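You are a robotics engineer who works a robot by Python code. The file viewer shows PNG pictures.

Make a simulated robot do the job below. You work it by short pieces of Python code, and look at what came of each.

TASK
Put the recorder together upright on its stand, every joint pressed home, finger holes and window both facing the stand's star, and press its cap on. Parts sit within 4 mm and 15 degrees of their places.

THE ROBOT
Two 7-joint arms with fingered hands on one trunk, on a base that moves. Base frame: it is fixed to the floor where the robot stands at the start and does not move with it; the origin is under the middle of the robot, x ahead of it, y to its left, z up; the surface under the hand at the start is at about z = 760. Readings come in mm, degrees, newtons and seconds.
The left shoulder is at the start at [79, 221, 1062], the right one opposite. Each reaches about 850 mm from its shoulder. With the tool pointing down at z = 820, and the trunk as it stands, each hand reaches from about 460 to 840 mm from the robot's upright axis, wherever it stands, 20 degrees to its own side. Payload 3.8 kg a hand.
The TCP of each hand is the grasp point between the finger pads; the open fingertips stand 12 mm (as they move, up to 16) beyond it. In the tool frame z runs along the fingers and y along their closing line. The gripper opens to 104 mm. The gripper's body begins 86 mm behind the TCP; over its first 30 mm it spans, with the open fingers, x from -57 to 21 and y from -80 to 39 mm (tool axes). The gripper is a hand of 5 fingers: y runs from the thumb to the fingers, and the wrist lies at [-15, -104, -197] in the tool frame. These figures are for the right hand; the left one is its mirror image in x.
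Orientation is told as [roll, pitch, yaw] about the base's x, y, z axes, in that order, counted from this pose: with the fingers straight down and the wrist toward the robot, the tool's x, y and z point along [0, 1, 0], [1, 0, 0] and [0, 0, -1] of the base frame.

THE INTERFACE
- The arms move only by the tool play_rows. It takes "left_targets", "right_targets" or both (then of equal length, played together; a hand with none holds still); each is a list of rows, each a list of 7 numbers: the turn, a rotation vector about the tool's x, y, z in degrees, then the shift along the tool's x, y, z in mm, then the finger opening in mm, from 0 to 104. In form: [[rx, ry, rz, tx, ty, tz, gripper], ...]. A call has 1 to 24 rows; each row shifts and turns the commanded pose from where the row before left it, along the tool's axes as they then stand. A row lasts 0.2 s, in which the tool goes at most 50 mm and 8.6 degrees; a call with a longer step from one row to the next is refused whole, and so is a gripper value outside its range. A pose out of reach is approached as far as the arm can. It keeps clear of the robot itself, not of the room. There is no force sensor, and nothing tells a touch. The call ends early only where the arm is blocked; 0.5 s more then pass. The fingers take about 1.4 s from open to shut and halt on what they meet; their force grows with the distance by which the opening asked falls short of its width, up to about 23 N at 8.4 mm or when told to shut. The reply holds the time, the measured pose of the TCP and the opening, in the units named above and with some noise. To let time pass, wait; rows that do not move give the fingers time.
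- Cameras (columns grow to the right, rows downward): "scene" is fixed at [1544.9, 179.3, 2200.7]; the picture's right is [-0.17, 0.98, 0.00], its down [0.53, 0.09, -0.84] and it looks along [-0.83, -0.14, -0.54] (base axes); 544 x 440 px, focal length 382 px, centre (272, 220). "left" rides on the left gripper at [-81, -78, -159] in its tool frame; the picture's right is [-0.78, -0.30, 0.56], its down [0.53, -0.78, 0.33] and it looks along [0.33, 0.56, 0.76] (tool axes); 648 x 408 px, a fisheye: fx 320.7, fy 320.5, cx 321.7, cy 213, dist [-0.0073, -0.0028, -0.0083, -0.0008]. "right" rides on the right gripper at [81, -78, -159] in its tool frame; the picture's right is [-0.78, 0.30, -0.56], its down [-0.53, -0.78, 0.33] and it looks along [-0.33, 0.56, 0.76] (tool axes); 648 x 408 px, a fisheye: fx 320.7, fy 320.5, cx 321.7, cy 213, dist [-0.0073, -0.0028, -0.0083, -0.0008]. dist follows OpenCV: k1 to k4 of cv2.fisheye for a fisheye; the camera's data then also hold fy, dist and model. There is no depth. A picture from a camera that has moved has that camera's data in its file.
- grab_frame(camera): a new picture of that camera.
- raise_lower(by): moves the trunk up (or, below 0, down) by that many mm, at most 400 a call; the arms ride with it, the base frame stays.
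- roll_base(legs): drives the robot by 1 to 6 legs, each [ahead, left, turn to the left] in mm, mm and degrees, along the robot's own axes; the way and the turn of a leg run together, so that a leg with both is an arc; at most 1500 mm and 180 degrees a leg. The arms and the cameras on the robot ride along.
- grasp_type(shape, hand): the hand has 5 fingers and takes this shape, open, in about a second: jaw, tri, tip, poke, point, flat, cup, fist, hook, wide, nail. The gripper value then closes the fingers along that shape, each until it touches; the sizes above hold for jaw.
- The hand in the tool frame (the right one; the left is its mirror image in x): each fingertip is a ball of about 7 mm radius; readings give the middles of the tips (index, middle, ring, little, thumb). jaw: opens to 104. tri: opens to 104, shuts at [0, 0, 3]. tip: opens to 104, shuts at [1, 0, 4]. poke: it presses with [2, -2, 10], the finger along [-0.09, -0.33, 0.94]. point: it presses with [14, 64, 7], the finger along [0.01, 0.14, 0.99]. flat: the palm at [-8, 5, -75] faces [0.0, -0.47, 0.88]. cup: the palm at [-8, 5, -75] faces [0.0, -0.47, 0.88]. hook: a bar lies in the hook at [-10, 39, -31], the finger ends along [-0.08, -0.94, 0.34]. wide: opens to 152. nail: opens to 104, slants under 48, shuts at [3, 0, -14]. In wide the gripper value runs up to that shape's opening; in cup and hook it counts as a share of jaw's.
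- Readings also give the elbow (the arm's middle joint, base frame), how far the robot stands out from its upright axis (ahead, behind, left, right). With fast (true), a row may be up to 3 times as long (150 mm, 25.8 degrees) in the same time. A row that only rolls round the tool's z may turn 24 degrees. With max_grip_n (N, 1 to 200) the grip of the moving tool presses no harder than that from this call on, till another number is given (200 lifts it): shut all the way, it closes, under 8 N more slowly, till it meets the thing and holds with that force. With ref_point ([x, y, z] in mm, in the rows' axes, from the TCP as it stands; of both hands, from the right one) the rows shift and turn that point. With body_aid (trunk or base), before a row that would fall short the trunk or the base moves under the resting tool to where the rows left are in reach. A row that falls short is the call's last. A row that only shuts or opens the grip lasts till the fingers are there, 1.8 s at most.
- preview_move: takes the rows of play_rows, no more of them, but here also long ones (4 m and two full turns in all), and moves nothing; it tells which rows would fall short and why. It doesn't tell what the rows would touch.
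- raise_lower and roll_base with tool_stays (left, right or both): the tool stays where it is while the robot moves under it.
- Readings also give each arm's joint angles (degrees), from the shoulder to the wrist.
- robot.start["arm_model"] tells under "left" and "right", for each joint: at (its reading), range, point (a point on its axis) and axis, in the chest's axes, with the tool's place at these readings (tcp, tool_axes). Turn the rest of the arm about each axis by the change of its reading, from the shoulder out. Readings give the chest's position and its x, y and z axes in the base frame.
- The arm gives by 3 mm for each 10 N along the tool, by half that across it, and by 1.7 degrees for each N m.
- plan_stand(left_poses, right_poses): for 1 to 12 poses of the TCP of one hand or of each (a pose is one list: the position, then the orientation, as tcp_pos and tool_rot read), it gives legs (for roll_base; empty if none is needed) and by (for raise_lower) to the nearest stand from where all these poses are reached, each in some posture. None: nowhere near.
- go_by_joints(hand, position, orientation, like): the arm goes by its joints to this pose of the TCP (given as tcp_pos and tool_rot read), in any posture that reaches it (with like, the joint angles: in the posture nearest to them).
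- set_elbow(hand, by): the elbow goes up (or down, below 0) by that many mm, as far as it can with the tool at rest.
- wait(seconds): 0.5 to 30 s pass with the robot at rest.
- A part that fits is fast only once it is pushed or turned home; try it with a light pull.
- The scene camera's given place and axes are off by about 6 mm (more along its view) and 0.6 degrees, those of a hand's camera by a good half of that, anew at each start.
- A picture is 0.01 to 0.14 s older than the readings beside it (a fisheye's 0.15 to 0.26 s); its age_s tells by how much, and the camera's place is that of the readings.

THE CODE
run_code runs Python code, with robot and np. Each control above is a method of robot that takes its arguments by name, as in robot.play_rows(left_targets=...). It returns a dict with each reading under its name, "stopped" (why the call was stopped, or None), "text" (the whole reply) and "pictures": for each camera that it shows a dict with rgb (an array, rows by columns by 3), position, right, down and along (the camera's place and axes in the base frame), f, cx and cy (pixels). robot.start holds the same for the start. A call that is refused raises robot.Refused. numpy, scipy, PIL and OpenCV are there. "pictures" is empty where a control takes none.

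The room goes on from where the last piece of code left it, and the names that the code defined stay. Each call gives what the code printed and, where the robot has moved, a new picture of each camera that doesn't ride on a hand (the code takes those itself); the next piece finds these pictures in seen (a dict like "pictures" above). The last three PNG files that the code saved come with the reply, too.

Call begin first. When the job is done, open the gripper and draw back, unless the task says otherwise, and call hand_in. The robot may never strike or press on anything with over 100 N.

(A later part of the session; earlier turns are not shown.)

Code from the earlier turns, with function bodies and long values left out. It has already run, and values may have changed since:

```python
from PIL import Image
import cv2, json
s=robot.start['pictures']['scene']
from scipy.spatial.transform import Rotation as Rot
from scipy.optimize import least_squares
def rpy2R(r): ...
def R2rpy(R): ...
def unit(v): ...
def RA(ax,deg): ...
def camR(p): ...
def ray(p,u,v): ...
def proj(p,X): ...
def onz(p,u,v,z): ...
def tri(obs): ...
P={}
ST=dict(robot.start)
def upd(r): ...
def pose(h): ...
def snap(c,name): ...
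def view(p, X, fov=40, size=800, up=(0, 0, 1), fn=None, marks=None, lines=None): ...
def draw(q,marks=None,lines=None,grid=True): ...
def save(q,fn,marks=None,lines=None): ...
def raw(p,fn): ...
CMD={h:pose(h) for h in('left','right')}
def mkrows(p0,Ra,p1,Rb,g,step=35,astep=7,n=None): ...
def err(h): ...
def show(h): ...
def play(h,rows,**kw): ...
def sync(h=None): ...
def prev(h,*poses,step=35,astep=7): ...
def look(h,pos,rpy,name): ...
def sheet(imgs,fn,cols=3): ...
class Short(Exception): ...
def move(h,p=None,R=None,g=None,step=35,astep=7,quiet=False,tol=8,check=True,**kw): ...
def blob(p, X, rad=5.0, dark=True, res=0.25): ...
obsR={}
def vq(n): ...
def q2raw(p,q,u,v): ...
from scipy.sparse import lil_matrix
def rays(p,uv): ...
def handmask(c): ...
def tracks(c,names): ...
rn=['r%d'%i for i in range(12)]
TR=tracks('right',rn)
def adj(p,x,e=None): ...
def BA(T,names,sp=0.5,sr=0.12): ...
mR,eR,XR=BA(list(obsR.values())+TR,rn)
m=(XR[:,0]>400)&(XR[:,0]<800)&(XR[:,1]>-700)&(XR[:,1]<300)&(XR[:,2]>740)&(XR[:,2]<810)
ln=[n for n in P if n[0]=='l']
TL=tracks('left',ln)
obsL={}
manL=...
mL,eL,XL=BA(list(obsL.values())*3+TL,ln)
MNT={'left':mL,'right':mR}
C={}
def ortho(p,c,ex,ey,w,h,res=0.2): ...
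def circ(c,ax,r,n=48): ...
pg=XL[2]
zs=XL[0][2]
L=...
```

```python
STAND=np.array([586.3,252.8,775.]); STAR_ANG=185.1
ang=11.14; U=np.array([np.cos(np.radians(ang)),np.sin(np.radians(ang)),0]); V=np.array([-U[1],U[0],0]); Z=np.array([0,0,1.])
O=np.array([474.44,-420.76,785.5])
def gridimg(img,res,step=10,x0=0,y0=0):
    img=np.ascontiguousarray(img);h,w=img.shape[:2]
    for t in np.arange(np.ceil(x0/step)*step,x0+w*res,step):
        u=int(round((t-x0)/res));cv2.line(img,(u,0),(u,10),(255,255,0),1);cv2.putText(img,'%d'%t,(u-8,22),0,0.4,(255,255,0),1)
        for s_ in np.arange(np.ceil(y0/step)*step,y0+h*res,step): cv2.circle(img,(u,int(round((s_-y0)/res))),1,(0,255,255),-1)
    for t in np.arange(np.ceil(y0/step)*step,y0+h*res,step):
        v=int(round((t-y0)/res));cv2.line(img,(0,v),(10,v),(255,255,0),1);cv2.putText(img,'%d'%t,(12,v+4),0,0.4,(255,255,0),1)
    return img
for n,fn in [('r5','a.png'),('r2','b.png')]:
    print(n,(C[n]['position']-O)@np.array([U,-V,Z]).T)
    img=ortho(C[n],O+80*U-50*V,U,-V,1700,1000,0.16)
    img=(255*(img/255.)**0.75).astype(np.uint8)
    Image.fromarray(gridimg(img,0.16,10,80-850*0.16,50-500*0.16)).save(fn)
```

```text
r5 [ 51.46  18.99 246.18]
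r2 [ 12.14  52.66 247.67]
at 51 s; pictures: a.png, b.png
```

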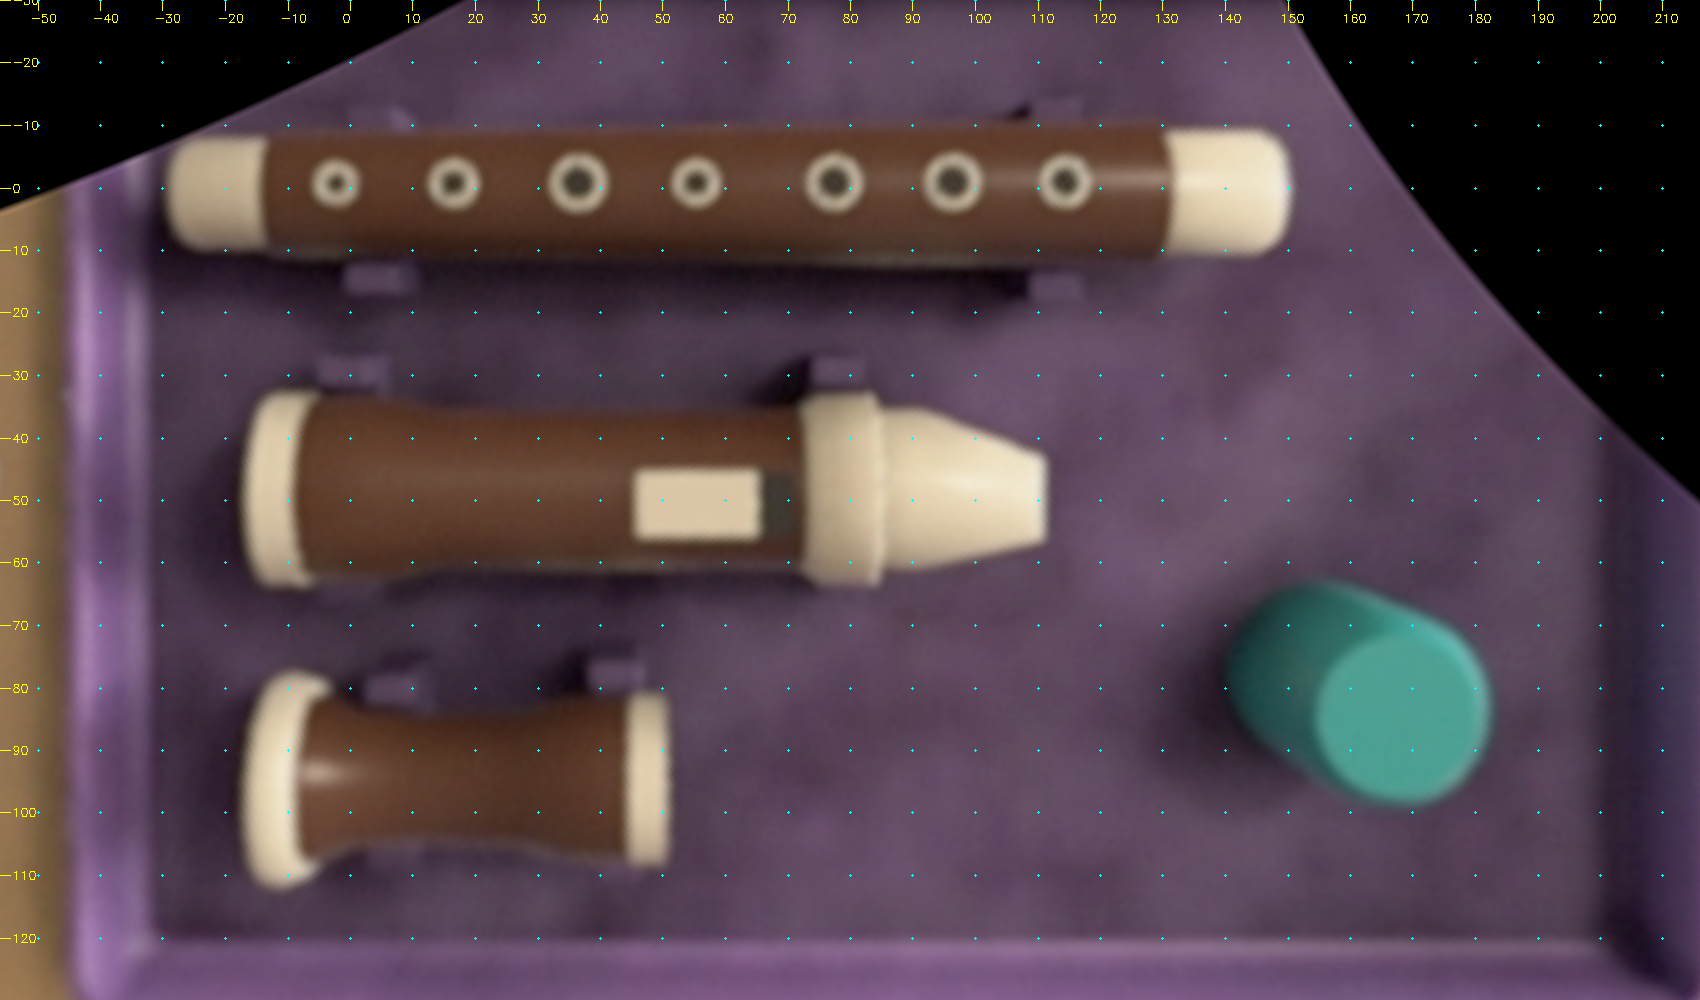

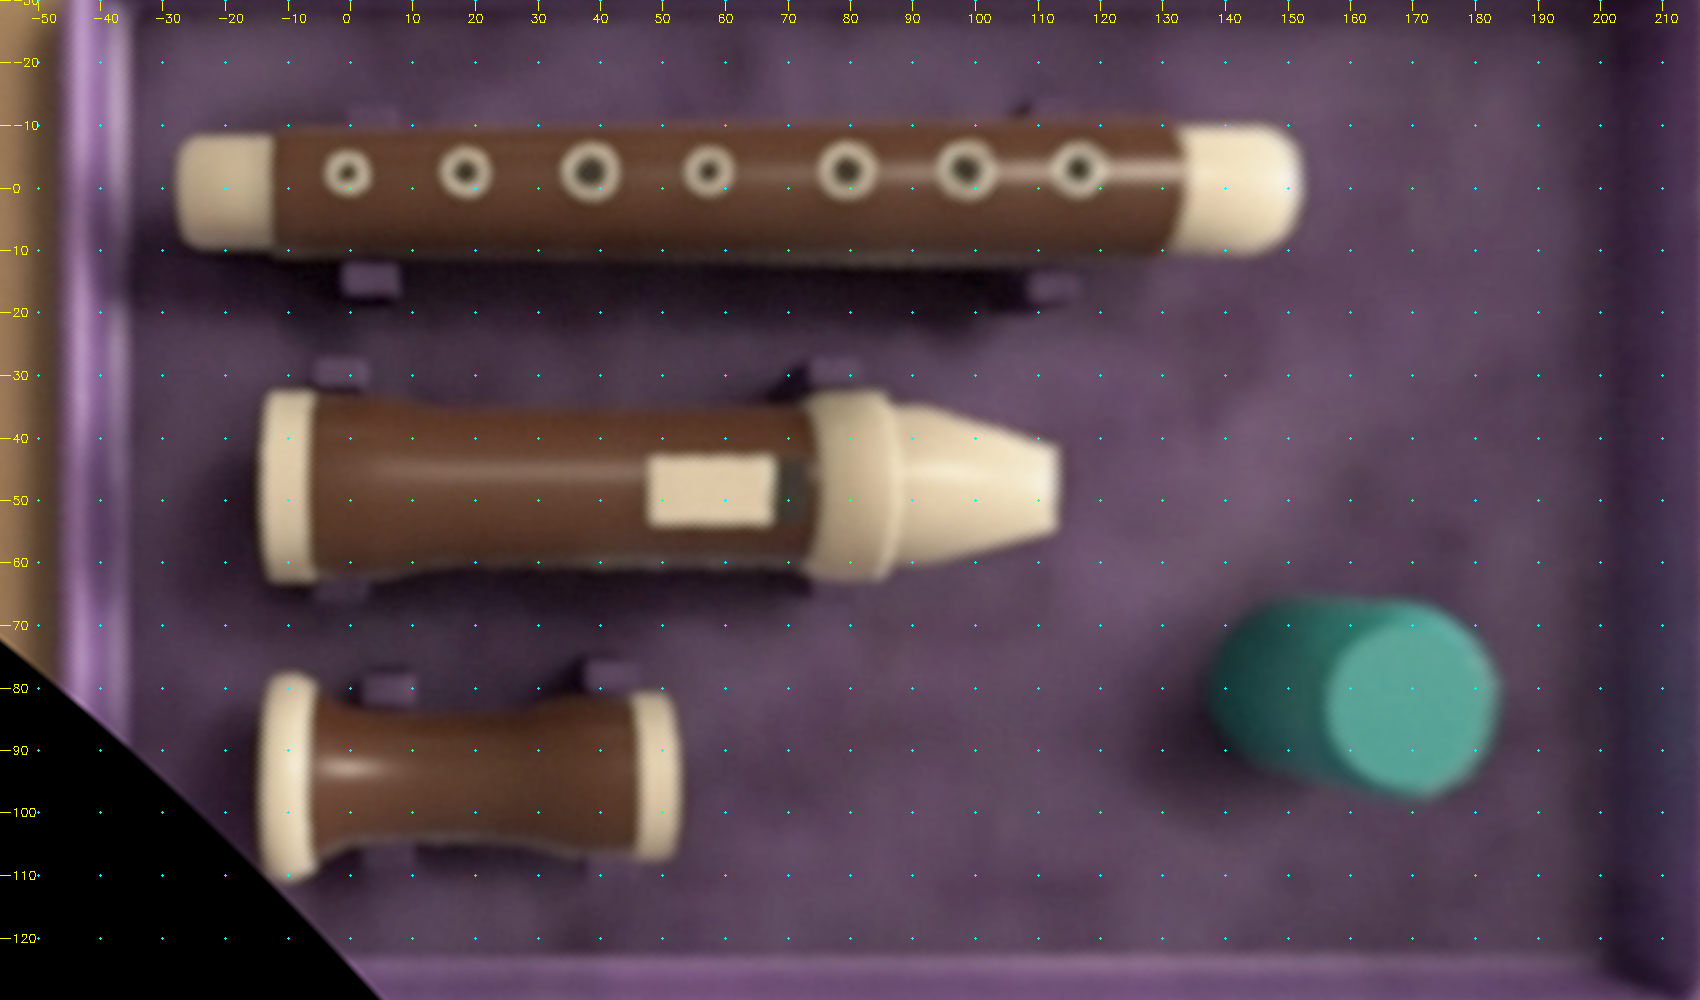

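```python
PROF={'foot':[(0,14.5),(1.5,16),(4,16.5),(7,15.5),(8.5,14),(13,11.7),(20,10.3),(30,10),(40,10.8),(48,12.4),(54,13),(58,13.2),(58.3,13.5),(64,13.5)],
'mid':[(0,7),(3,9.1),(15.2,9.1),(15.3,10.2),(90,11),(157,11.4),(157.5,10.2),(173,10.2),(177,7.5)],
'head':[(0,14.8),(1,15.4),(7.5,15.4),(8,14.8),(16,14.4),(28,13.2),(86,13),(87,14.5),(90,15.3),(97,15.3),(98.5,13),(105,12.8),(124.5,7)],
'cap':[(0,15),(24,15),(40,12.5)]}
def sil(cam,base,ax,prof,ds=1.5):
    ax=unit(ax);prof=np.array(prof,float)
    s=np.unique(np.r_[np.arange(0,prof[-1,0],ds),prof[:,0]]); r=np.interp(s,prof[:,0],prof[:,1])
    c=base+s[:,None]*ax; d=cam-base; dp=d-(d@ax)*ax; D=np.linalg.norm(dp); e1=dp/D; e2=np.cross(ax,e1)
    cs=np.clip(r/D,-1,1); sn=np.sqrt(1-cs**2)
    return [c+r[:,None]*(cs[:,None]*e1+sg*sn[:,None]*e2) for sg in(1,-1)],s
def model(cam,name,base,ax,rings=True):
    pf=PROF[name];ax=unit(ax);base=np.array(base,float);L=sil(cam,base,ax,pf)[0]
    if rings: L+=[circ(base+ax*pf[0][0],ax,pf[0][1]),circ(base+ax*pf[-1][0],ax,pf[-1][1])]
    return L
TP={'mid':O-27.5*U-0.7*V,'head':O-13.5*U-48*V,'foot':O-13.5*U-94.3*V}
q=vq('r1');o=[]
for n,uv in dict(r1=(324,150),r2=(329,118),r4=(326,122),r5=(333,89),r6=(324,112),r7=(322,123),r8=(328,90),r9=(319,156),r10=(321,147),r11=(316,161)).items():
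    o.append((C[n],*q2raw(P[n],vq(n),*uv)))
capt,e=tri(o);print(capt,e)
def traylines(cam): return sum([model(cam,k,TP[k],U) for k in TP],[])+model(cam,'cap',capt-[0,0,40],Z)
sheet([draw(view(C[n],[550,-455,790],f,900,up=(1,0,0)),lines=traylines(C[n]['position'])) for n,f in [('r3',42),('r6',52),('r7',50),('r11',36)]],'a.png',2)
```

```text
[ 652.8  -469.19  791.21] [array([0.5, 0.4]), array([-0.6,  0. ]), array([-0.3,  0.2]), array([-0.4, -0.3]), array([ 0.9, -0.3]), array([ 0.5, -0.5]), array([-0.2, -1.1]), array([-0.1,  0.2]), array([-0.4,  0.3]), array([-0.3,  0.7])]
at 51 s; pictures: a.png
```

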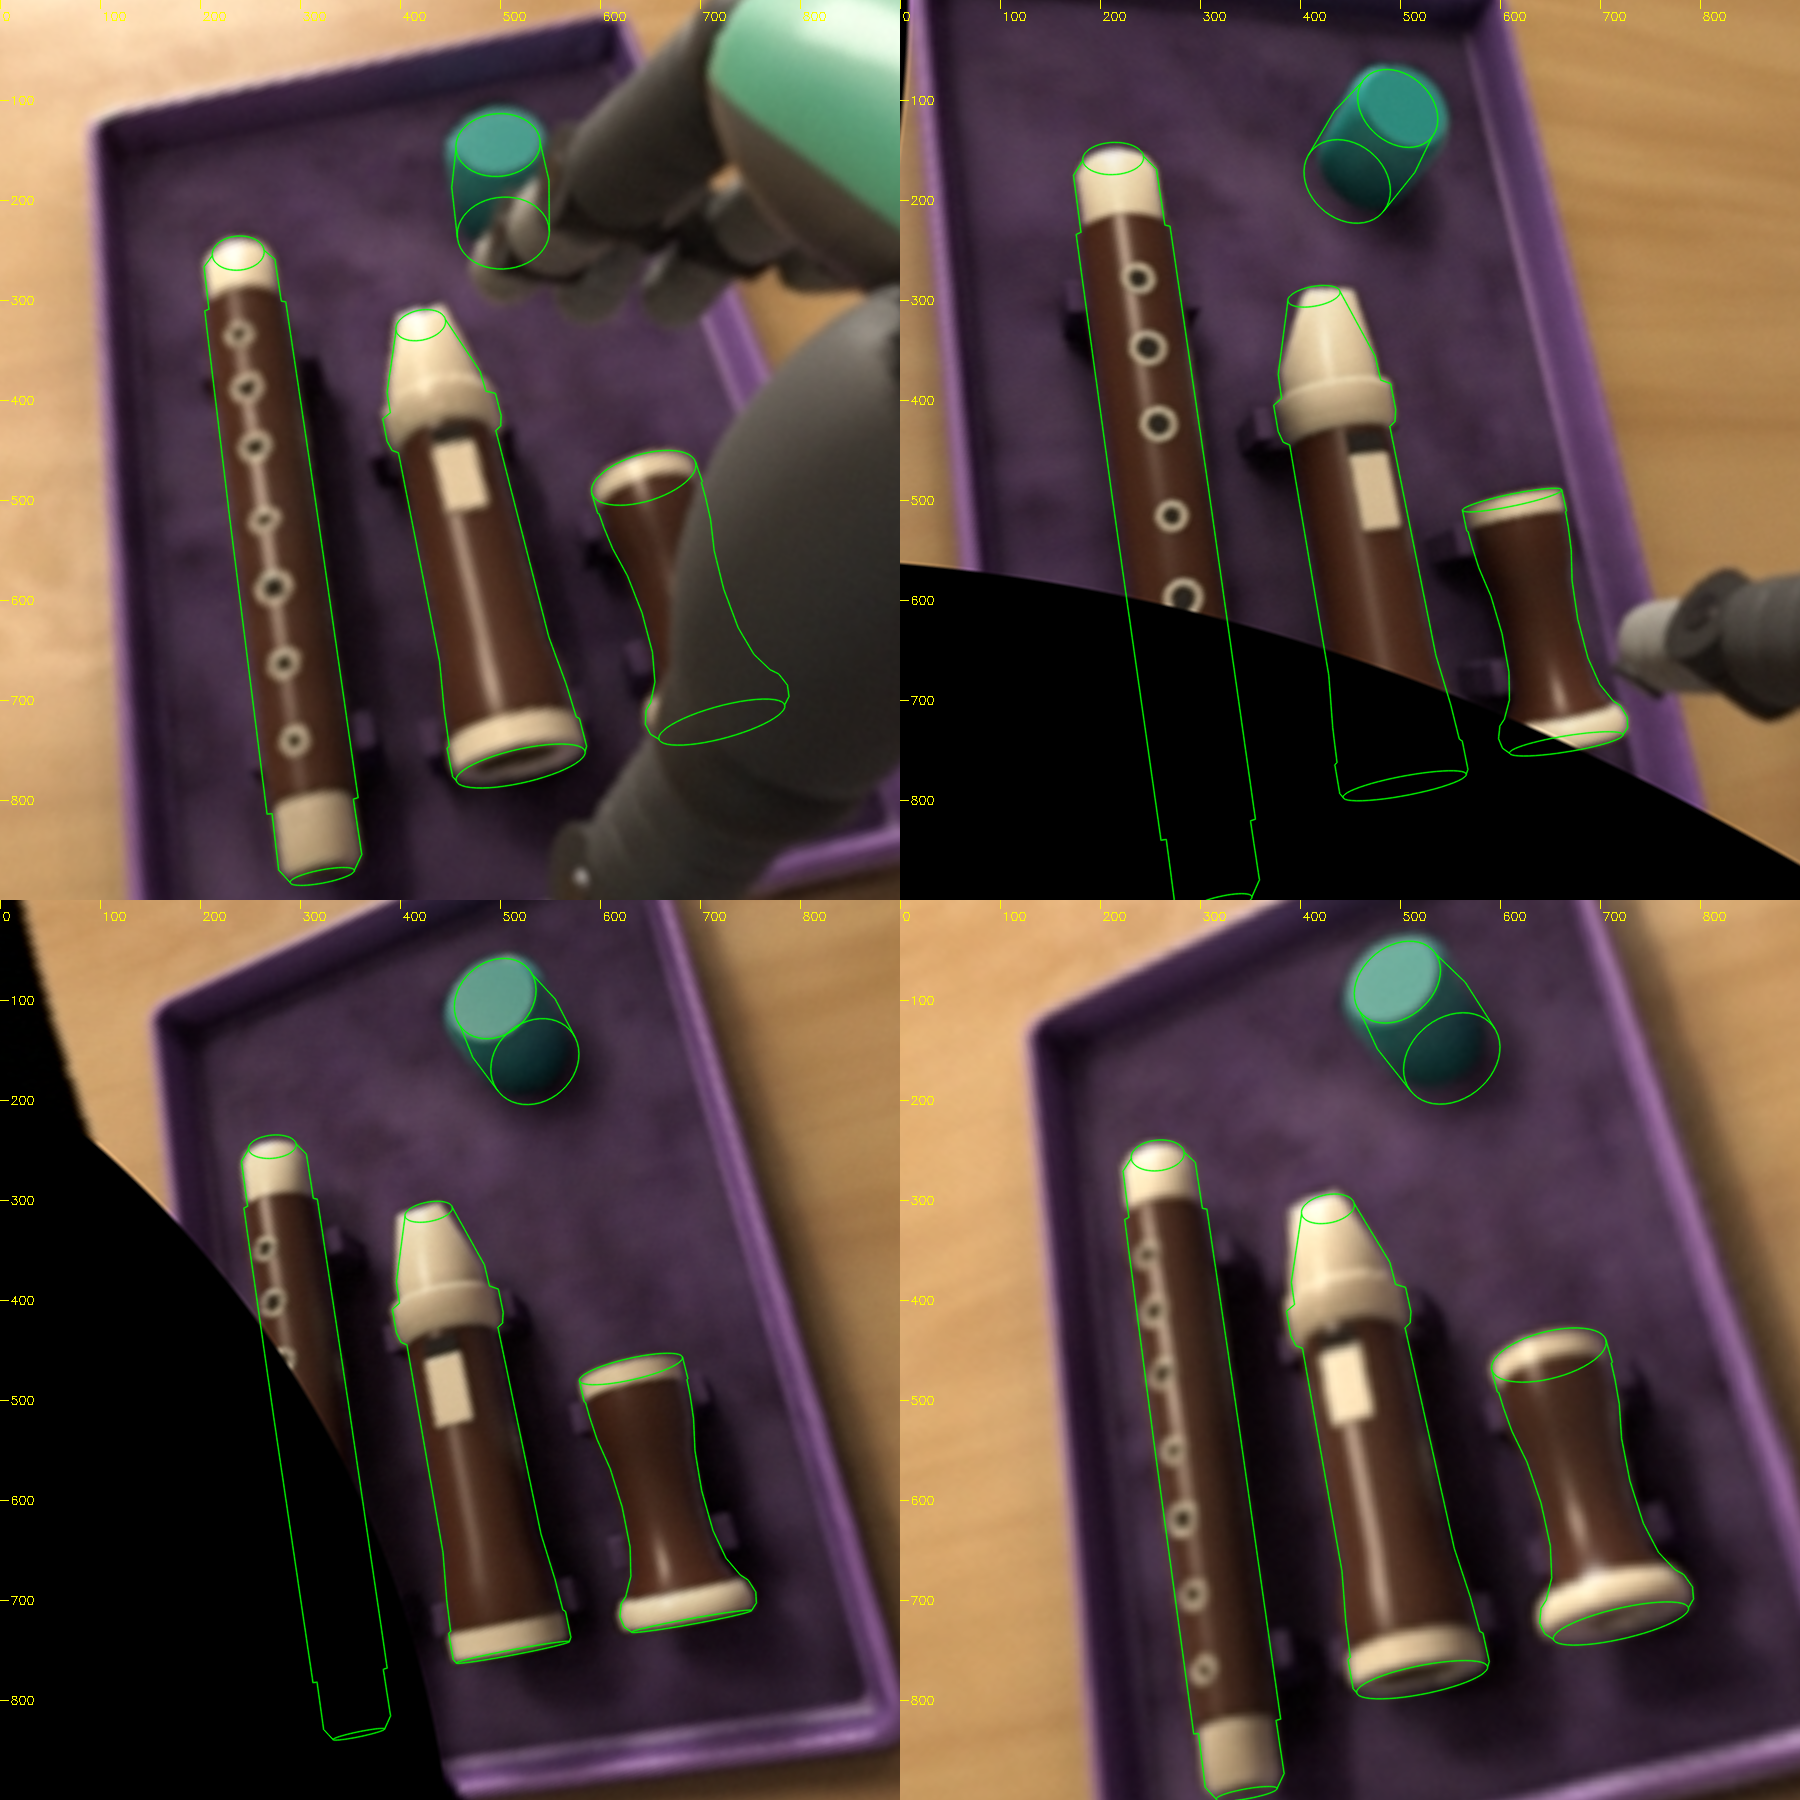

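```python
PROF['cap']=[(0,15.2),(25,15.2),(28,12.8)]
AM=robot.start['arm_model']
def fk(h,q,chest=None,cax=None):
    m=AM[h];R=np.eye(3);t=np.zeros(3);pts=[]
    for i in range(7):
        p=np.array(m['point'][i]);pts.append(R@p+t)
        Ri=RA(m['axis'][i],q[i]-m['at'][i]); t=R@(p-Ri@p)+t; R=R@Ri
    c=np.array(ST['chest position']) if chest is None else np.array(chest); A=np.array(ST['chest axes']).T if cax is None else cax
    return c+A@(R@np.array(m['tcp'])+t),A@R@np.array(m['tool_axes']).T,[c+A@x for x in pts]
for h in('left','right'):
    p,R,pts=fk(h,ST[h+'_joint angles']);print(p,pose(h)[0],R2rpy(R),ST[h+'_tool_rot'],pts[3],ST[h+'_elbow'])
def chestat(x,y,hd,dz=0):
    Rz=RA([0,0,1],hd);return np.array([x,y,0])+Rz@np.array([44,0,1071.+dz]),Rz@np.array(robot.start['chest axes']).T
def ik(h,p,R,base=(0,0,0,0),n=12,seed=0,q0=None):
    rg=np.array(AM[h]['range']);mid=rg.mean(1);hw=(rg[:,1]-rg[:,0])/2;c,A=chestat(*base);rs=np.random.RandomState(seed);out=[]
    def f(q):
        pp,RR,_=fk(h,q,c,A);return np.r_[pp-p,200*Rot.from_matrix(RR@R.T).as_rotvec(),0.6*((q-mid)/hw)**3]
    for k in range(n):
        s=least_squares(f,np.clip(q0,rg[:,0]+1,rg[:,1]-1) if (q0 is not None and k==0) else mid+hw*rs.uniform(-.7,.7,7),bounds=(rg[:,0],rg[:,1]),max_nfev=60)
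        if np.linalg.norm(s.fun[:6])<1 and not any(np.abs(s.x-o[1]).max()<15 for o in out): out.append((np.min(hw-np.abs(s.x-mid)),s.x,fk(h,s.x,c,A)[2][3]))
    return sorted(out,key=lambda o:-o[0])
def graspR(Uv,Nv,th=0,ph=0,h='right'):
    # Uv: part axis (to top), Nv: direction of the holes
    Uv=unit(Uv);Nv=unit(Nv);z=-Nv;x=Uv
    z=RA(Uv,ph)@z
    z2=z*np.cos(np.radians(th))-Uv*np.sin(np.radians(th));x2=Uv*np.cos(np.radians(th))+z*np.sin(np.radians(th))
    if h=='left':x2=-x2
    return np.array([x2,np.cross(z2,x2),z2]).T
N=np.array([np.cos(np.radians(STAR_ANG)),np.sin(np.radians(STAR_ANG)),0])
for nm,p,R,bs in [('pick foot',TP['foot']+38*U,graspR(U,Z,30),[(0,0,0,0),(0,-200,0,0)]),('pick mid',TP['mid']+90*U,graspR(U,Z,0),[(0,0,0,0),(0,-200,0,0)]),
   ('place foot',STAND+38*Z,graspR(Z,N,30),[(0,0,0,0),(0,200,0,0),(-80,400,0,0)]),('place mid',STAND+140*Z,graspR(Z,N,0),[(0,0,0,0),(0,200,0,0),(-80,400,0,0)]),('place head',STAND+270*Z,graspR(Z,N,0),[(0,0,0,0),(0,200,0,0),(-80,400,0,0)])]:
    for b in bs:
        o=ik('right',p,R,b,6);print(nm,b,[(round(m),np.round(q),np.round(e)) for m,q,e in o[:2]])
print('dresser',onz(s,200,309,0),onz(s,85,303,0),'base',onz(s,262,331,100),onz(s,311,333,100))
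```

```text
[558.94 380.16 890.5 ] [558.5 380.9 890.8] [ 20.16 -20.1  -20.02] [20.1, -20.1, -20.0] [ 161.67  408.86 1272.56] [161.0, 409.8, 1270.3]
[ 441.52 -598.29  889.02] [ 442.9 -597.4  888.3] [ 25.42  18.4  -22.49] [25.6, 18.5, -22.5] [ 127.65 -474.33 1204.15] [130.6, -474.1, 1202.2]
pick foot (0, 0, 0, 0) [(19, array([ 61.,  -4.,  36.,  73., -74., -95.,  24.]), array([ 311., -220.,  878.])), (11, array([-53., 136.,  31.,  73.,  85., -87.,  90.]), array([ 294., -414., 1125.]))]
pick foot (0, -200, 0, 0) [(9, array([ 117.,   33., -126.,   82.,  -93.,  106.,  -69.]), array([ 337., -562., 1102.])), (0, array([  51.,  -16.,   13.,   82.,  106.,  115., -145.]), array([ 274., -344.,  853.]))]
pick mid (0, 0, 0, 0) [(15, array([  86.,   67.,  -81.,  103., -132.,  100.,  -66.]), array([ 220., -477., 1021.])), (14, array([  41.,   -6.,   19.,  103.,  134.,  101., -138.]), array([ 239., -202.,  814.]))]
pick mid (0, -200, 0, 0) [(18, array([ 118.,   34., -119.,  101., -105.,   97.,  -36.]), array([ 334., -565., 1107.])), (13, array([ 112.,   37., -112.,  101.,   70., -102.,  143.]), array([ 332., -574., 1084.]))]
place foot (0, 0, 0, 0) []
place foot (0, 200, 0, 0) [(11, array([  44.,  -12.,  -56.,   82.,  -50., -103.,  147.]), array([236.,  64., 827.])), (9, array([ 106.,  -10., -119.,   82.,   45., -106., -157.]), array([ 367.,   53., 1055.]))]
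place foot (-80, 400, 0, 0) [(26, array([ 35.,   3., -30.,  96., 134.,  81., -49.]), array([132., 178., 798.])), (25, array([ 34.,   2., -28.,  96., -47., -80., 130.]), array([129., 184., 797.]))]
place mid (0, 0, 0, 0) []
place mid (0, 200, 0, 0) [(11, array([ 40., -12., -56.,  86., -76., -93., 160.]), array([218.,  65., 816.])), (10, array([ 39., -13., -56.,  86., 104.,  92., -20.]), array([217.,  66., 816.]))]
place mid (-80, 400, 0, 0) [(29, array([ 33.,   6., -31., 101., 115.,  69., -26.]), array([122., 166., 794.])), (21, array([ 29.,  -1., -26., 101., -70., -63., 151.]), array([105., 199., 787.]))]
place head (0, 0, 0, 0) []
place head (0, 200, 0, 0) [(8, array([  53.,  -15.,  -54.,   94.,  -68., -100.,  144.]), array([271.,  79., 860.])), (7, array([ 53., -16., -54.,  93., 112.,  99., -36.]), array([269.,  81., 859.]))]
place head (-80, 400, 0, 0) [(30, array([ 51.,  12., -37., 108., -47., -85., 142.]), array([197., 137., 846.])), (21, array([ 43.,  -2., -26., 108., 122.,  74., -47.]), array([168., 200., 820.]))]
dresser [-453.6  -741.64    0.  ] [ -357.67 -1663.41     0.  ] base [-238.02 -204.14  100.  ] [-279.5  135.   100. ]
at 51 s; pictures: none, as the robot has not moved
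```

```python
def gR(Uv,Nv,th=0,ph=0): return graspR(Uv,Nv,th,ph,'left')   # flipped grip for the right hand: tool x points to the part's bottom
for nm,p,R,bs in [('pick foot',TP['foot']+38*U,gR(U,Z,30),[(0,0,0,0)]),('pick foot0',TP['foot']+38*U,gR(U,Z,0),[(0,0,0,0)]),('pick mid',TP['mid']+90*U,gR(U,Z,0),[(0,0,0,0)]),
   ('place foot',STAND+38*Z,gR(Z,N,30),[(0,0,0,0),(0,150,0,0)]),('place mid',STAND+140*Z,gR(Z,N,0),[(0,0,0,0),(0,150,0,0)]),('place head',STAND+270*Z,gR(Z,N,0),[(0,0,0,0),(0,150,0,0)]),
   ('cap',STAND+345*Z,rpy2R([0,0,45]),[(0,0,0,0),(0,150,0,0),(0,150,0,150)])]:
    for b in bs:
        o=ik('right',p,R,b,10);print(nm,b,R2rpy(R))
        for m,q,e in o[:4]: print('   ',round(m),np.round(q),np.round(e))
```

```text
pick foot (0, 0, 0, 0) [ 30.     0.   101.14]
pick foot0 (0, 0, 0, 0) [  0.     0.   101.14]
    12 [ 96.  56. -94.  31. -53. 103.  55.] [ 270. -445. 1033.]
    9 [  88.   55.  -72.   31.  111. -106. -123.] [ 268. -444. 1017.]
    2 [ -64.  142.  -12.   31. -153.  -98. -145.] [ 311. -404. 1078.]
    0 [-66. 133.  21.  31.  -4.  96.  43.] [ 292. -427. 1072.]
pick mid (0, 0, 0, 0) [  0.     0.   101.14]
    22 [ 90.  61. -82.  57. -58.  93.  74.] [ 248. -461. 1025.]
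    20 [  84.   60.  -71.   58.  117.  -95. -104.] [ 246. -459. 1012.]
    15 [  74.   57.  -54.   58.  107. -100. -102.] [ 246. -454.  989.]
    13 [-53. 132.  25.  57. -13.  80.  57.] [ 280. -431. 1116.]
place foot (0, 0, 0, 0) [-60.    0.   95.1]
    21 [ 75.  -2. -82.  79.  12. -40. -16.] [ 340. -182.  926.]
    18 [ 64.  -5. -69.  79.   9. -42. -33.] [ 309. -168.  882.]
place foot (0, 150, 0, 0) [-60.    0.   95.1]
    40 [ 58.  22. -63. 104.  20. -42. -40.] [ 286. -155.  868.]
    35 [ 43.  12. -47. 104.  21. -48. -61.] [ 239. -109.  816.]
    5 [  41.   11.  -46.  104. -159.   48.  117.] [ 235. -104.  813.]
    5 [  53.   19.  -58.  104. -159.   44.  134.] [ 272. -143.  849.]
place mid (0, 0, 0, 0) [-90.    0.   95.1]
    19 [ 60.  -4. -69.  87. -26. -36. -26.] [ 297. -175.  867.]
    14 [ 49.  -9. -59.  87. -24. -31. -44.] [ 258. -151.  837.]
    8 [ 51.  -8. -61.  87. 156.  32. 140.] [ 266. -156.  842.]
place mid (0, 150, 0, 0) [-90.    0.   95.1]
    32 [ 45.  18. -54. 112.  -7. -31. -49.] [ 243. -139.  825.]
    32 [ 54.  24. -63. 112. -15. -33. -31.] [ 273. -164.  859.]
    32 [ 77.  29. -86. 112. -25. -39.   0.] [ 324. -189.  943.]
    2 [  23.   -6.  -32.  112. -162.   34.   74.] [150. -23. 780.]
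place head (0, 0, 0, 0) [-90.    0.   95.1]
    23 [ 94.   0. -81.  92.  -2. -49. -12.] [ 371. -194. 1014.]
    20 [ 82.  -3. -71.  92.  -4. -48. -27.] [ 355. -179.  960.]
    12 [ 65. -11. -57.  92.  -7. -46. -49.] [ 313. -142.  898.]
place head (0, 150, 0, 0) [-90.    0.   95.1]
    27 [ 89.  29. -76. 117.   3. -45. -16.] [ 345. -188. 1000.]
    27 [ 70.  22. -58. 117.   7. -46. -41.] [ 323. -155.  916.]
cap (0, 0, 0, 0) [ 0.  0. 45.]
cap (0, 150, 0, 0) [ 0.  0. 45.]
    29 [125.   6. -74.  62.  91. -79.  15.] [ 354.  -75. 1173.]
    25 [115.   2. -56.  62.  74. -89.  13.] [ 367.  -55. 1132.]
    6 [ 127.    7.  -78.   62.  -85.   77. -166.] [ 350.  -77. 1182.]
    0 [ 161.   -4. -138.   62.  -14.   53.  172.] [ 261.  -29. 1291.]
cap (0, 150, 0, 150) [ 0.  0. 45.]
    37 [108.  14. -78.  80.  78. -69.  23.] [ 372. -113. 1239.]
    28 [ 89.   5. -51.  80.  54. -87.  15.] [ 370.  -71. 1151.]
    16 [ 116.   15.  -88.   80.  -94.   63. -156.] [ 366. -117. 1271.]
    0 [ 156.   -5. -144.   80.  -15.   29.  172.] [ 281.  -27. 1424.]
at 51 s; pictures: none, as the robot has not moved
```

```python
for nm,p,R,bs in [('pick foot',TP['foot']+38*U,gR(U,Z,25),[(0,-200,0,0),(0,-300,0,0),(0,-300,0,100)]),('pick foot0',TP['foot']+38*U,gR(U,Z,0),[(0,-200,0,0),(0,-300,0,0)]),('pick mid',TP['mid']+90*U,gR(U,Z,0),[(0,-200,0,0),(0,-300,0,0)])]:
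    for b in bs:
        o=ik('right',p,R,b,6,q0=[84,60,-71,58,117,-95,-104]);print(nm,b,R2rpy(R))
        for m,q,e in o[:4]: print('   ',round(m),np.round(q),np.round(e))
raw(P['l6'],'a.png');raw(P['l5'],'b.png')
```

```text
pick foot (0, -200, 0, 0) [ 25.     0.   101.14]
    13 [ 97.  44. -98.  51. -50. 102.  94.] [ 311. -603. 1030.]
    10 [  91.   44.  -86.   51.  123. -105.  -84.] [ 307. -603. 1013.]
    6 [111.  -4. 129.  51.  66. 109.  49.] [ 376. -425. 1078.]
pick foot (0, -300, 0, 0) [ 25.     0.   101.14]
    21 [ 97.  40. -96.  61. -49.  94. 106.] [ 324. -685. 1027.]
    17 [ 89.  40. -81.  61. 121. -98. -71.] [ 319. -684. 1001.]
    6 [115. -17. 134.  61.  70. 104.  54.] [ 367. -457. 1098.]
pick foot (0, -300, 0, 100) [ 25.     0.   101.14]
    24 [ 84.  32. -90.  48. -57.  91.  97.] [ 328. -653. 1070.]
    20 [ 78.  32. -77.  48. 113. -95. -80.] [ 322. -651. 1052.]
    6 [ 93. -17. 112.  48.  94. 106.  55.] [ 362. -463. 1096.]
pick foot0 (0, -200, 0, 0) [  0.     0.   101.14]
    29 [ 77.  63. -66.  81. -65.  86.  92.] [ 228. -668. 1001.]
    29 [ 77.  63. -65.  81. 115. -86. -88.] [ 228. -668. 1000.]
    7 [117. -16. 121.  81.  85. 101.  19.] [ 367. -366. 1109.]
pick foot0 (0, -300, 0, 0) [  0.     0.   101.14]
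    35 [ 76.  56. -65.  89. 110. -80. -74.] [ 253. -747.  985.]
    35 [ 75.  56. -64.  89. -70.  80. 106.] [ 253. -747.  983.]
pick mid (0, -200, 0, 0) [  0.     0.   101.14]
    37 [ 84.  54. -75.  84. -65.  78. 103.] [ 269. -640. 1003.]
    34 [ 78.  52. -66.  84. 110. -81. -76.] [ 267. -636.  985.]
    4 [130. -18. 143.  84.  75.  85.  30.] [ 348. -347. 1163.]
pick mid (0, -300, 0, 0) [  0.     0.   101.14]
    46 [ 91.  44. -85.  86. -65.  69. 113.] [ 307. -704. 1013.]
    39 [ 79.  42. -67.  86. 104. -76. -65.] [ 300. -696.  972.]
    34 [ 73.  40. -58.  86. -82.  81. 116.] [ 296. -688.  950.]
at 51 s; pictures: a.png, b.png
```

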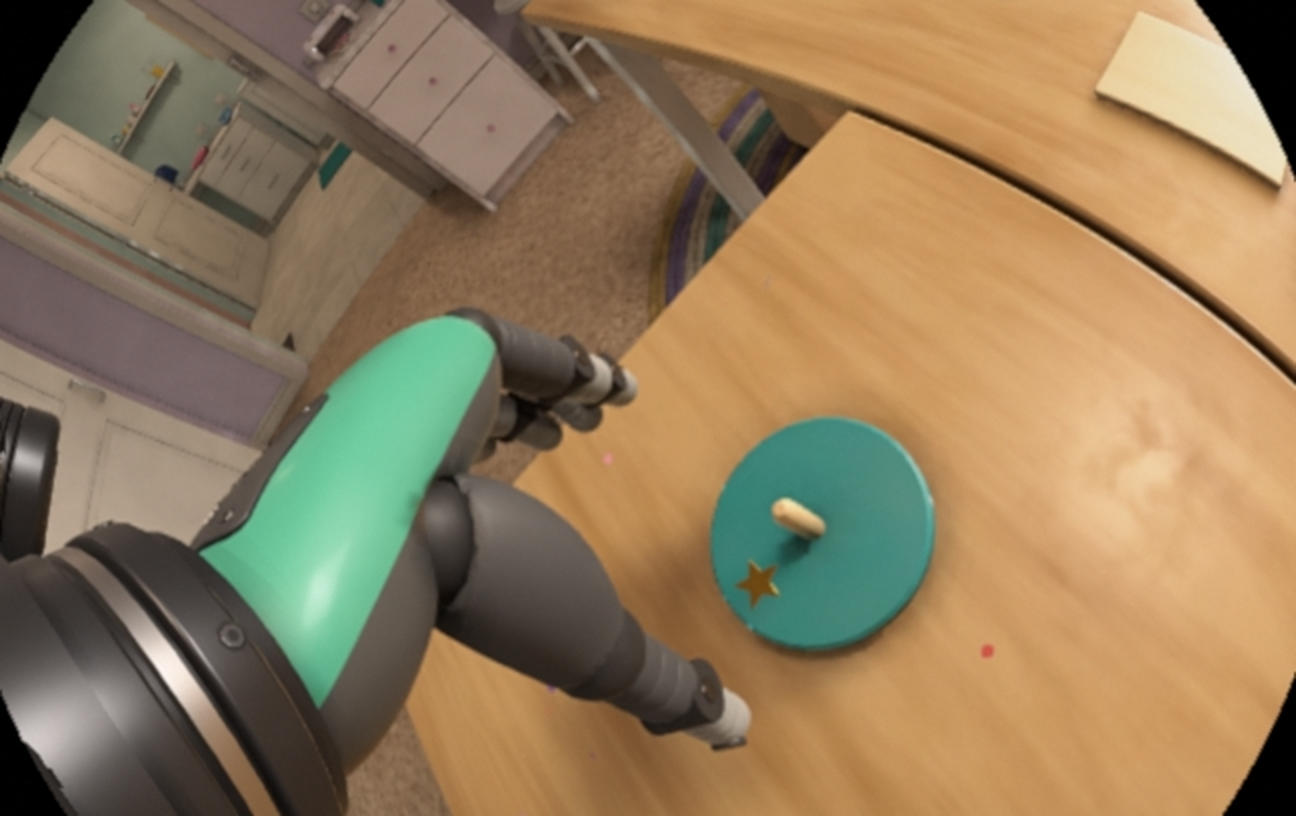

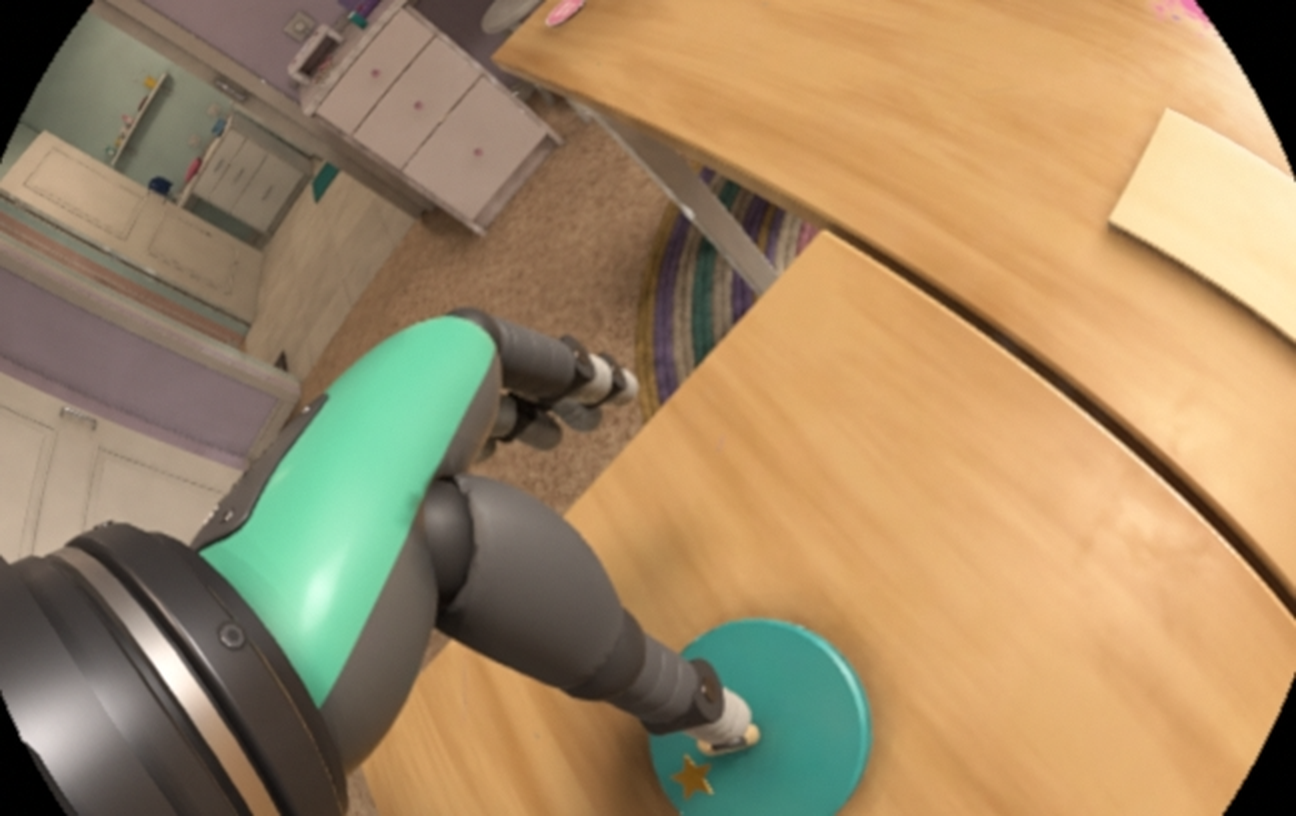

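```python
def snapc(h,name):
    p=snap(h,name); C[name]=adj(p,MNT[h]); return C[name]
def gj(h,p,R,like=None):
    kw={} if like is None else dict(like=[float(x) for x in like])
    r=upd(robot.go_by_joints(hand=h,position=[float(x) for x in p],orientation=[float(x) for x in R2rpy(R)],**kw))
    extra=r['text'].split('time_s')[0].strip()
    if extra or r['stopped']: print('MSG',extra,r['stopped'])
    CMD[h]=(np.array(p,float),R.copy()); show(h)
    if np.linalg.norm(err(h)[0])>6: sync(h); raise Short('gj')
sync()
move('right',pose('right')[0]+[0,60,100])
gj('right',[540,-330,990],gR(U,Z,0),[84,60,-71,70,117,-95,-104])
move('left',[480,480,990],rpy2R([0,0,-30]))
move('left',[300,620,990],rpy2R([0,0,-45]))
upd(robot.wait(seconds=0.5));raw(snapc('left','la'),'a.png')
```

```text
right t 52.2 pos [441.5, -535.2, 986.6] rpy [25.3, 18.2, -22.7] grip 103.6 err [-1.4  2.2 -1.7] [-0.38 -0.17 -0.11] q [13.0, 139.7, -37.4, 85.4, -3.6, 55.9, 168.1]
right t 57.4 pos [540.1, -331.0, 991.5] rpy [0.1, -0.2, 101.1] grip 103.7 err [ 0.1 -1.   1.5] [ 0.18  0.14 -0.04] q [105.1, 56.0, -68.9, 66.1, 120.6, -107.6, -79.2]
left t 58.9 pos [480.8, 479.8, 990.0] rpy [-0.3, -0.1, -29.9] grip 103.6 err [ 0.8 -0.2  0. ] [-0.31  0.06  0.1 ] q [23.3, 124.9, -21.0, 92.4, -26.8, 54.2, 128.6]
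left t 60.7 pos [300.9, 620.8, 991.3] rpy [0.1, -0.5, -44.8] grip 103.6 err [0.9 0.8 1.3] [-0.28 -0.42  0.2 ] q [51.0, 125.7, -54.3, 76.8, -22.9, 84.0, 91.5]
at 61 s; pictures: scene, a.png
```

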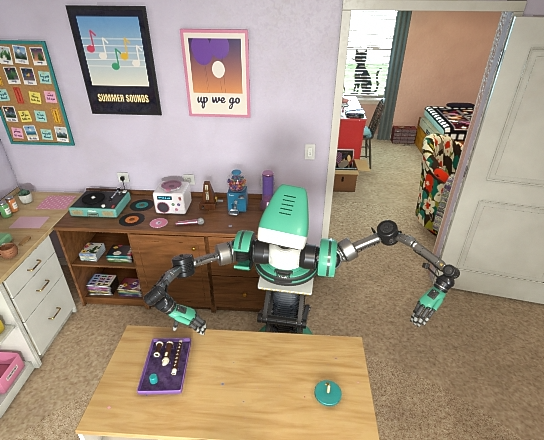

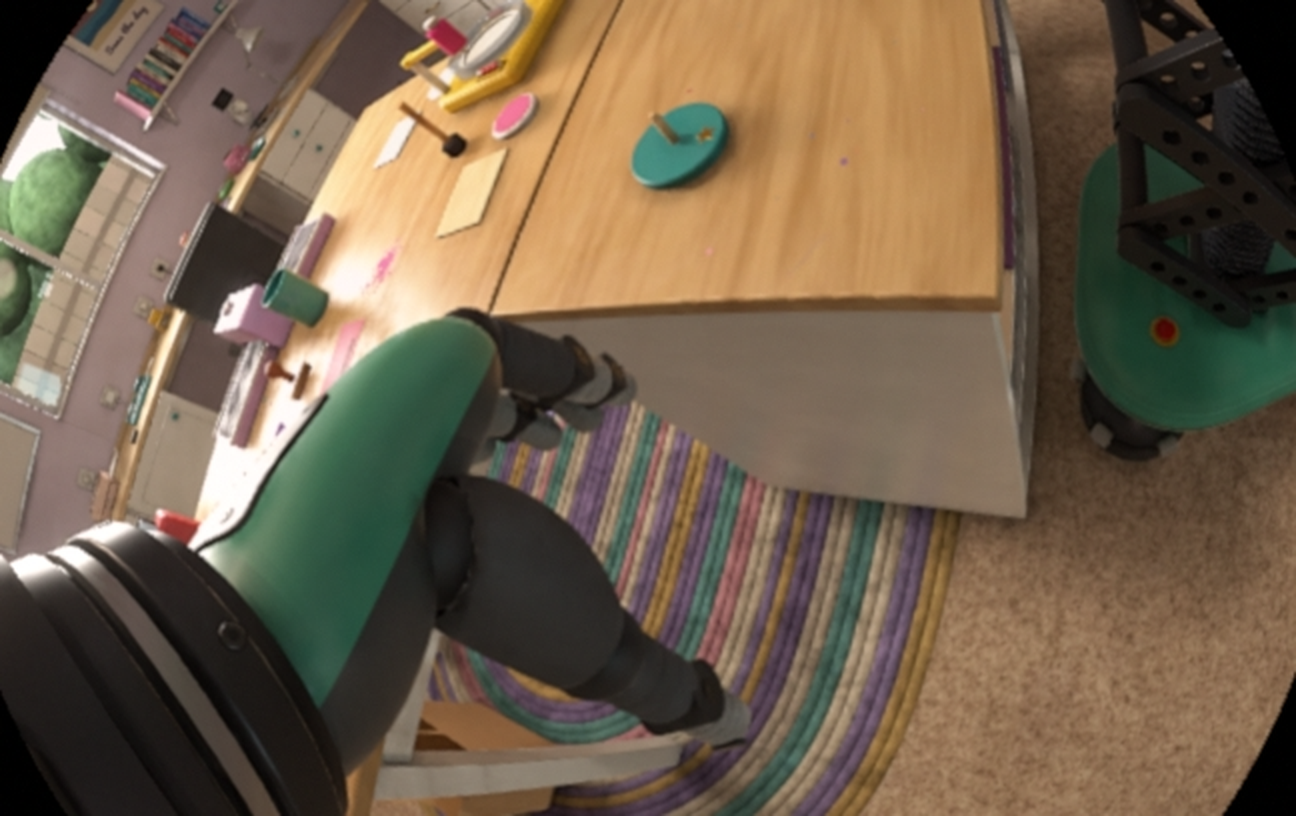

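```python
p=C['la']
print('cab floor',onz(p,1025/2,517/2,0),onz(p,1038/2,200/2,0),'top corner',onz(p,998/2,300/2,760),onz(p,982/2,10/2,760),'base',[onz(p,1077/2,300/2,z) for z in(100,200)],onz(p,1075/2,370/2,50))
upd(robot.grasp_type(shape='tri',hand='right'));print(ST['right_fingertips'],ST['right_grip_width'])
move('right',g=36);print(ST['right_fingertips'],ST['right_grip_width'])
# left camera pose looking along a direction at a point
CAMT={'left':(np.array([-81,-78,-159.]),np.array([[-0.7775,-0.2959,0.5548],[0.5331,-0.7782,0.3319],[0.3336,0.5539,0.7628]]).T)}
CAMT['right']=(np.array([81,-78,-159.]),np.array([[-0.7775,0.2959,-0.5548],[-0.5331,-0.7782,0.3319],[-0.3336,0.5539,0.7628]]).T)
def campos(h,p,R): return np.array(p)+R@CAMT[h][0]
for rpy in ([0,-50,-60],[0,-50,-70],[0,-40,-80]):
  R=rpy2R(rpy);print(rpy,R@CAMT['left'][1][:,2],R@CAMT['left'][1][:,0],R@CAMT['left'][0])
```

```text
cab floor [268.12 391.97   0.  ] [ 341.2  -276.27    0.  ] top corner [260.63 402.53 760.  ] [297.96  78.91 760.  ] base [array([234.87,  15.58, 100.  ]), array([230.41,  73.01, 200.  ])] [225.5  127.46  50.  ]
[[7.7, 57.3, 2.6], [-9.2, 58.7, 3.9], [-25.1, -7.7, -50.3], [-37.2, -9.4, -57.0], [0.0, -60.2, 1.9]] 102.1
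right t 64.0 pos [541.2, -330.5, 990.4] rpy [0.1, -0.1, 101.0] grip 37.3 err [ 1.2 -0.5  0.4] [ 0.08  0.12 -0.14] q [105.1, 56.0, -69.0, 66.1, 120.6, -107.5, -79.2]
[[8.6, 24.9, 4.8], [-7.8, 25.4, 4.5], [-25.1, -6.3, -55.0], [-35.5, -9.4, -62.0], [0.3, -25.4, 3.2]] 37.3
[0, -50, -60] [ 0.76 -0.65 -0.07] [-0.56 -0.59 -0.58] [-156.12  108.4    42.45]
[0, -50, -70] [ 0.64 -0.77 -0.07] [-0.65 -0.49 -0.58] [-134.92  133.87   42.45]
[0, -40, -80] [ 0.49 -0.84 -0.23] [-0.74 -0.26 -0.62] [-107.89  145.43   71.66]
at 64 s; pictures: scene
```

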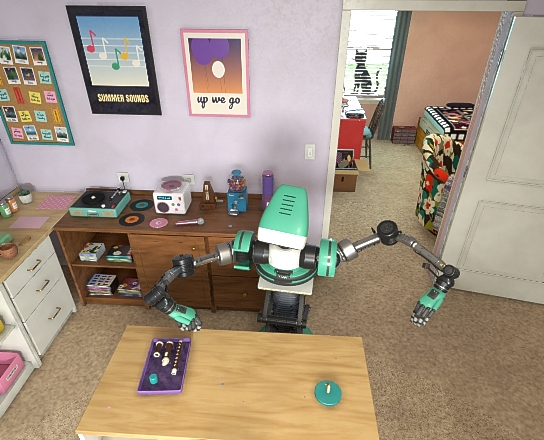

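```python
move('right',[640,-130,1010],rpy2R([0,0,60]))
move('left',[500,400,1000],rpy2R([0,-20,-30]))
move('left',[540,60,1000],rpy2R([0,-50,-30]))
upd(robot.wait(seconds=0.5));p=snapc('left','lb');raw(p,'a.png')
tp,tR=pose('right');print((p['position']-tp)@tR)
img=ortho(p,tp+tR@[0,-30,-70],tR[:,1],tR[:,2],1100,900,0.25)
Image.fromarray(gridimg(img,0.25,10,-30-550*.25,-70-450*.25)).save('b.png')
```

```text
right t 66.0 pos [639.4, -132.6, 1011.1] rpy [0.1, 0.1, 59.9] grip 37.6 err [-0.6 -2.6  1.1] [-0.04  0.14 -0.1 ] q [112.5, 37.3, -77.3, 69.9, 106.3, -75.7, -25.8]
left t 68.3 pos [500.1, 398.8, 998.9] rpy [0.2, -19.8, -30.1] grip 103.6 err [ 0.1 -1.2 -1.1] [ 0.26  0.08 -0.03] q [40.0, 122.0, -31.9, 110.0, -18.5, 34.0, 123.8]
left t 71.2 pos [542.1, 59.9, 1000.8] rpy [-0.2, -50.0, -30.0] grip 103.6 err [ 2.1 -0.1  0.8] [-0.11  0.06 -0.15] q [-20.6, 132.3, 29.5, 137.2, -18.1, -44.5, 135.9]
[353.81  37.82 -31.22]
at 72 s; pictures: scene, a.png, b.png
```

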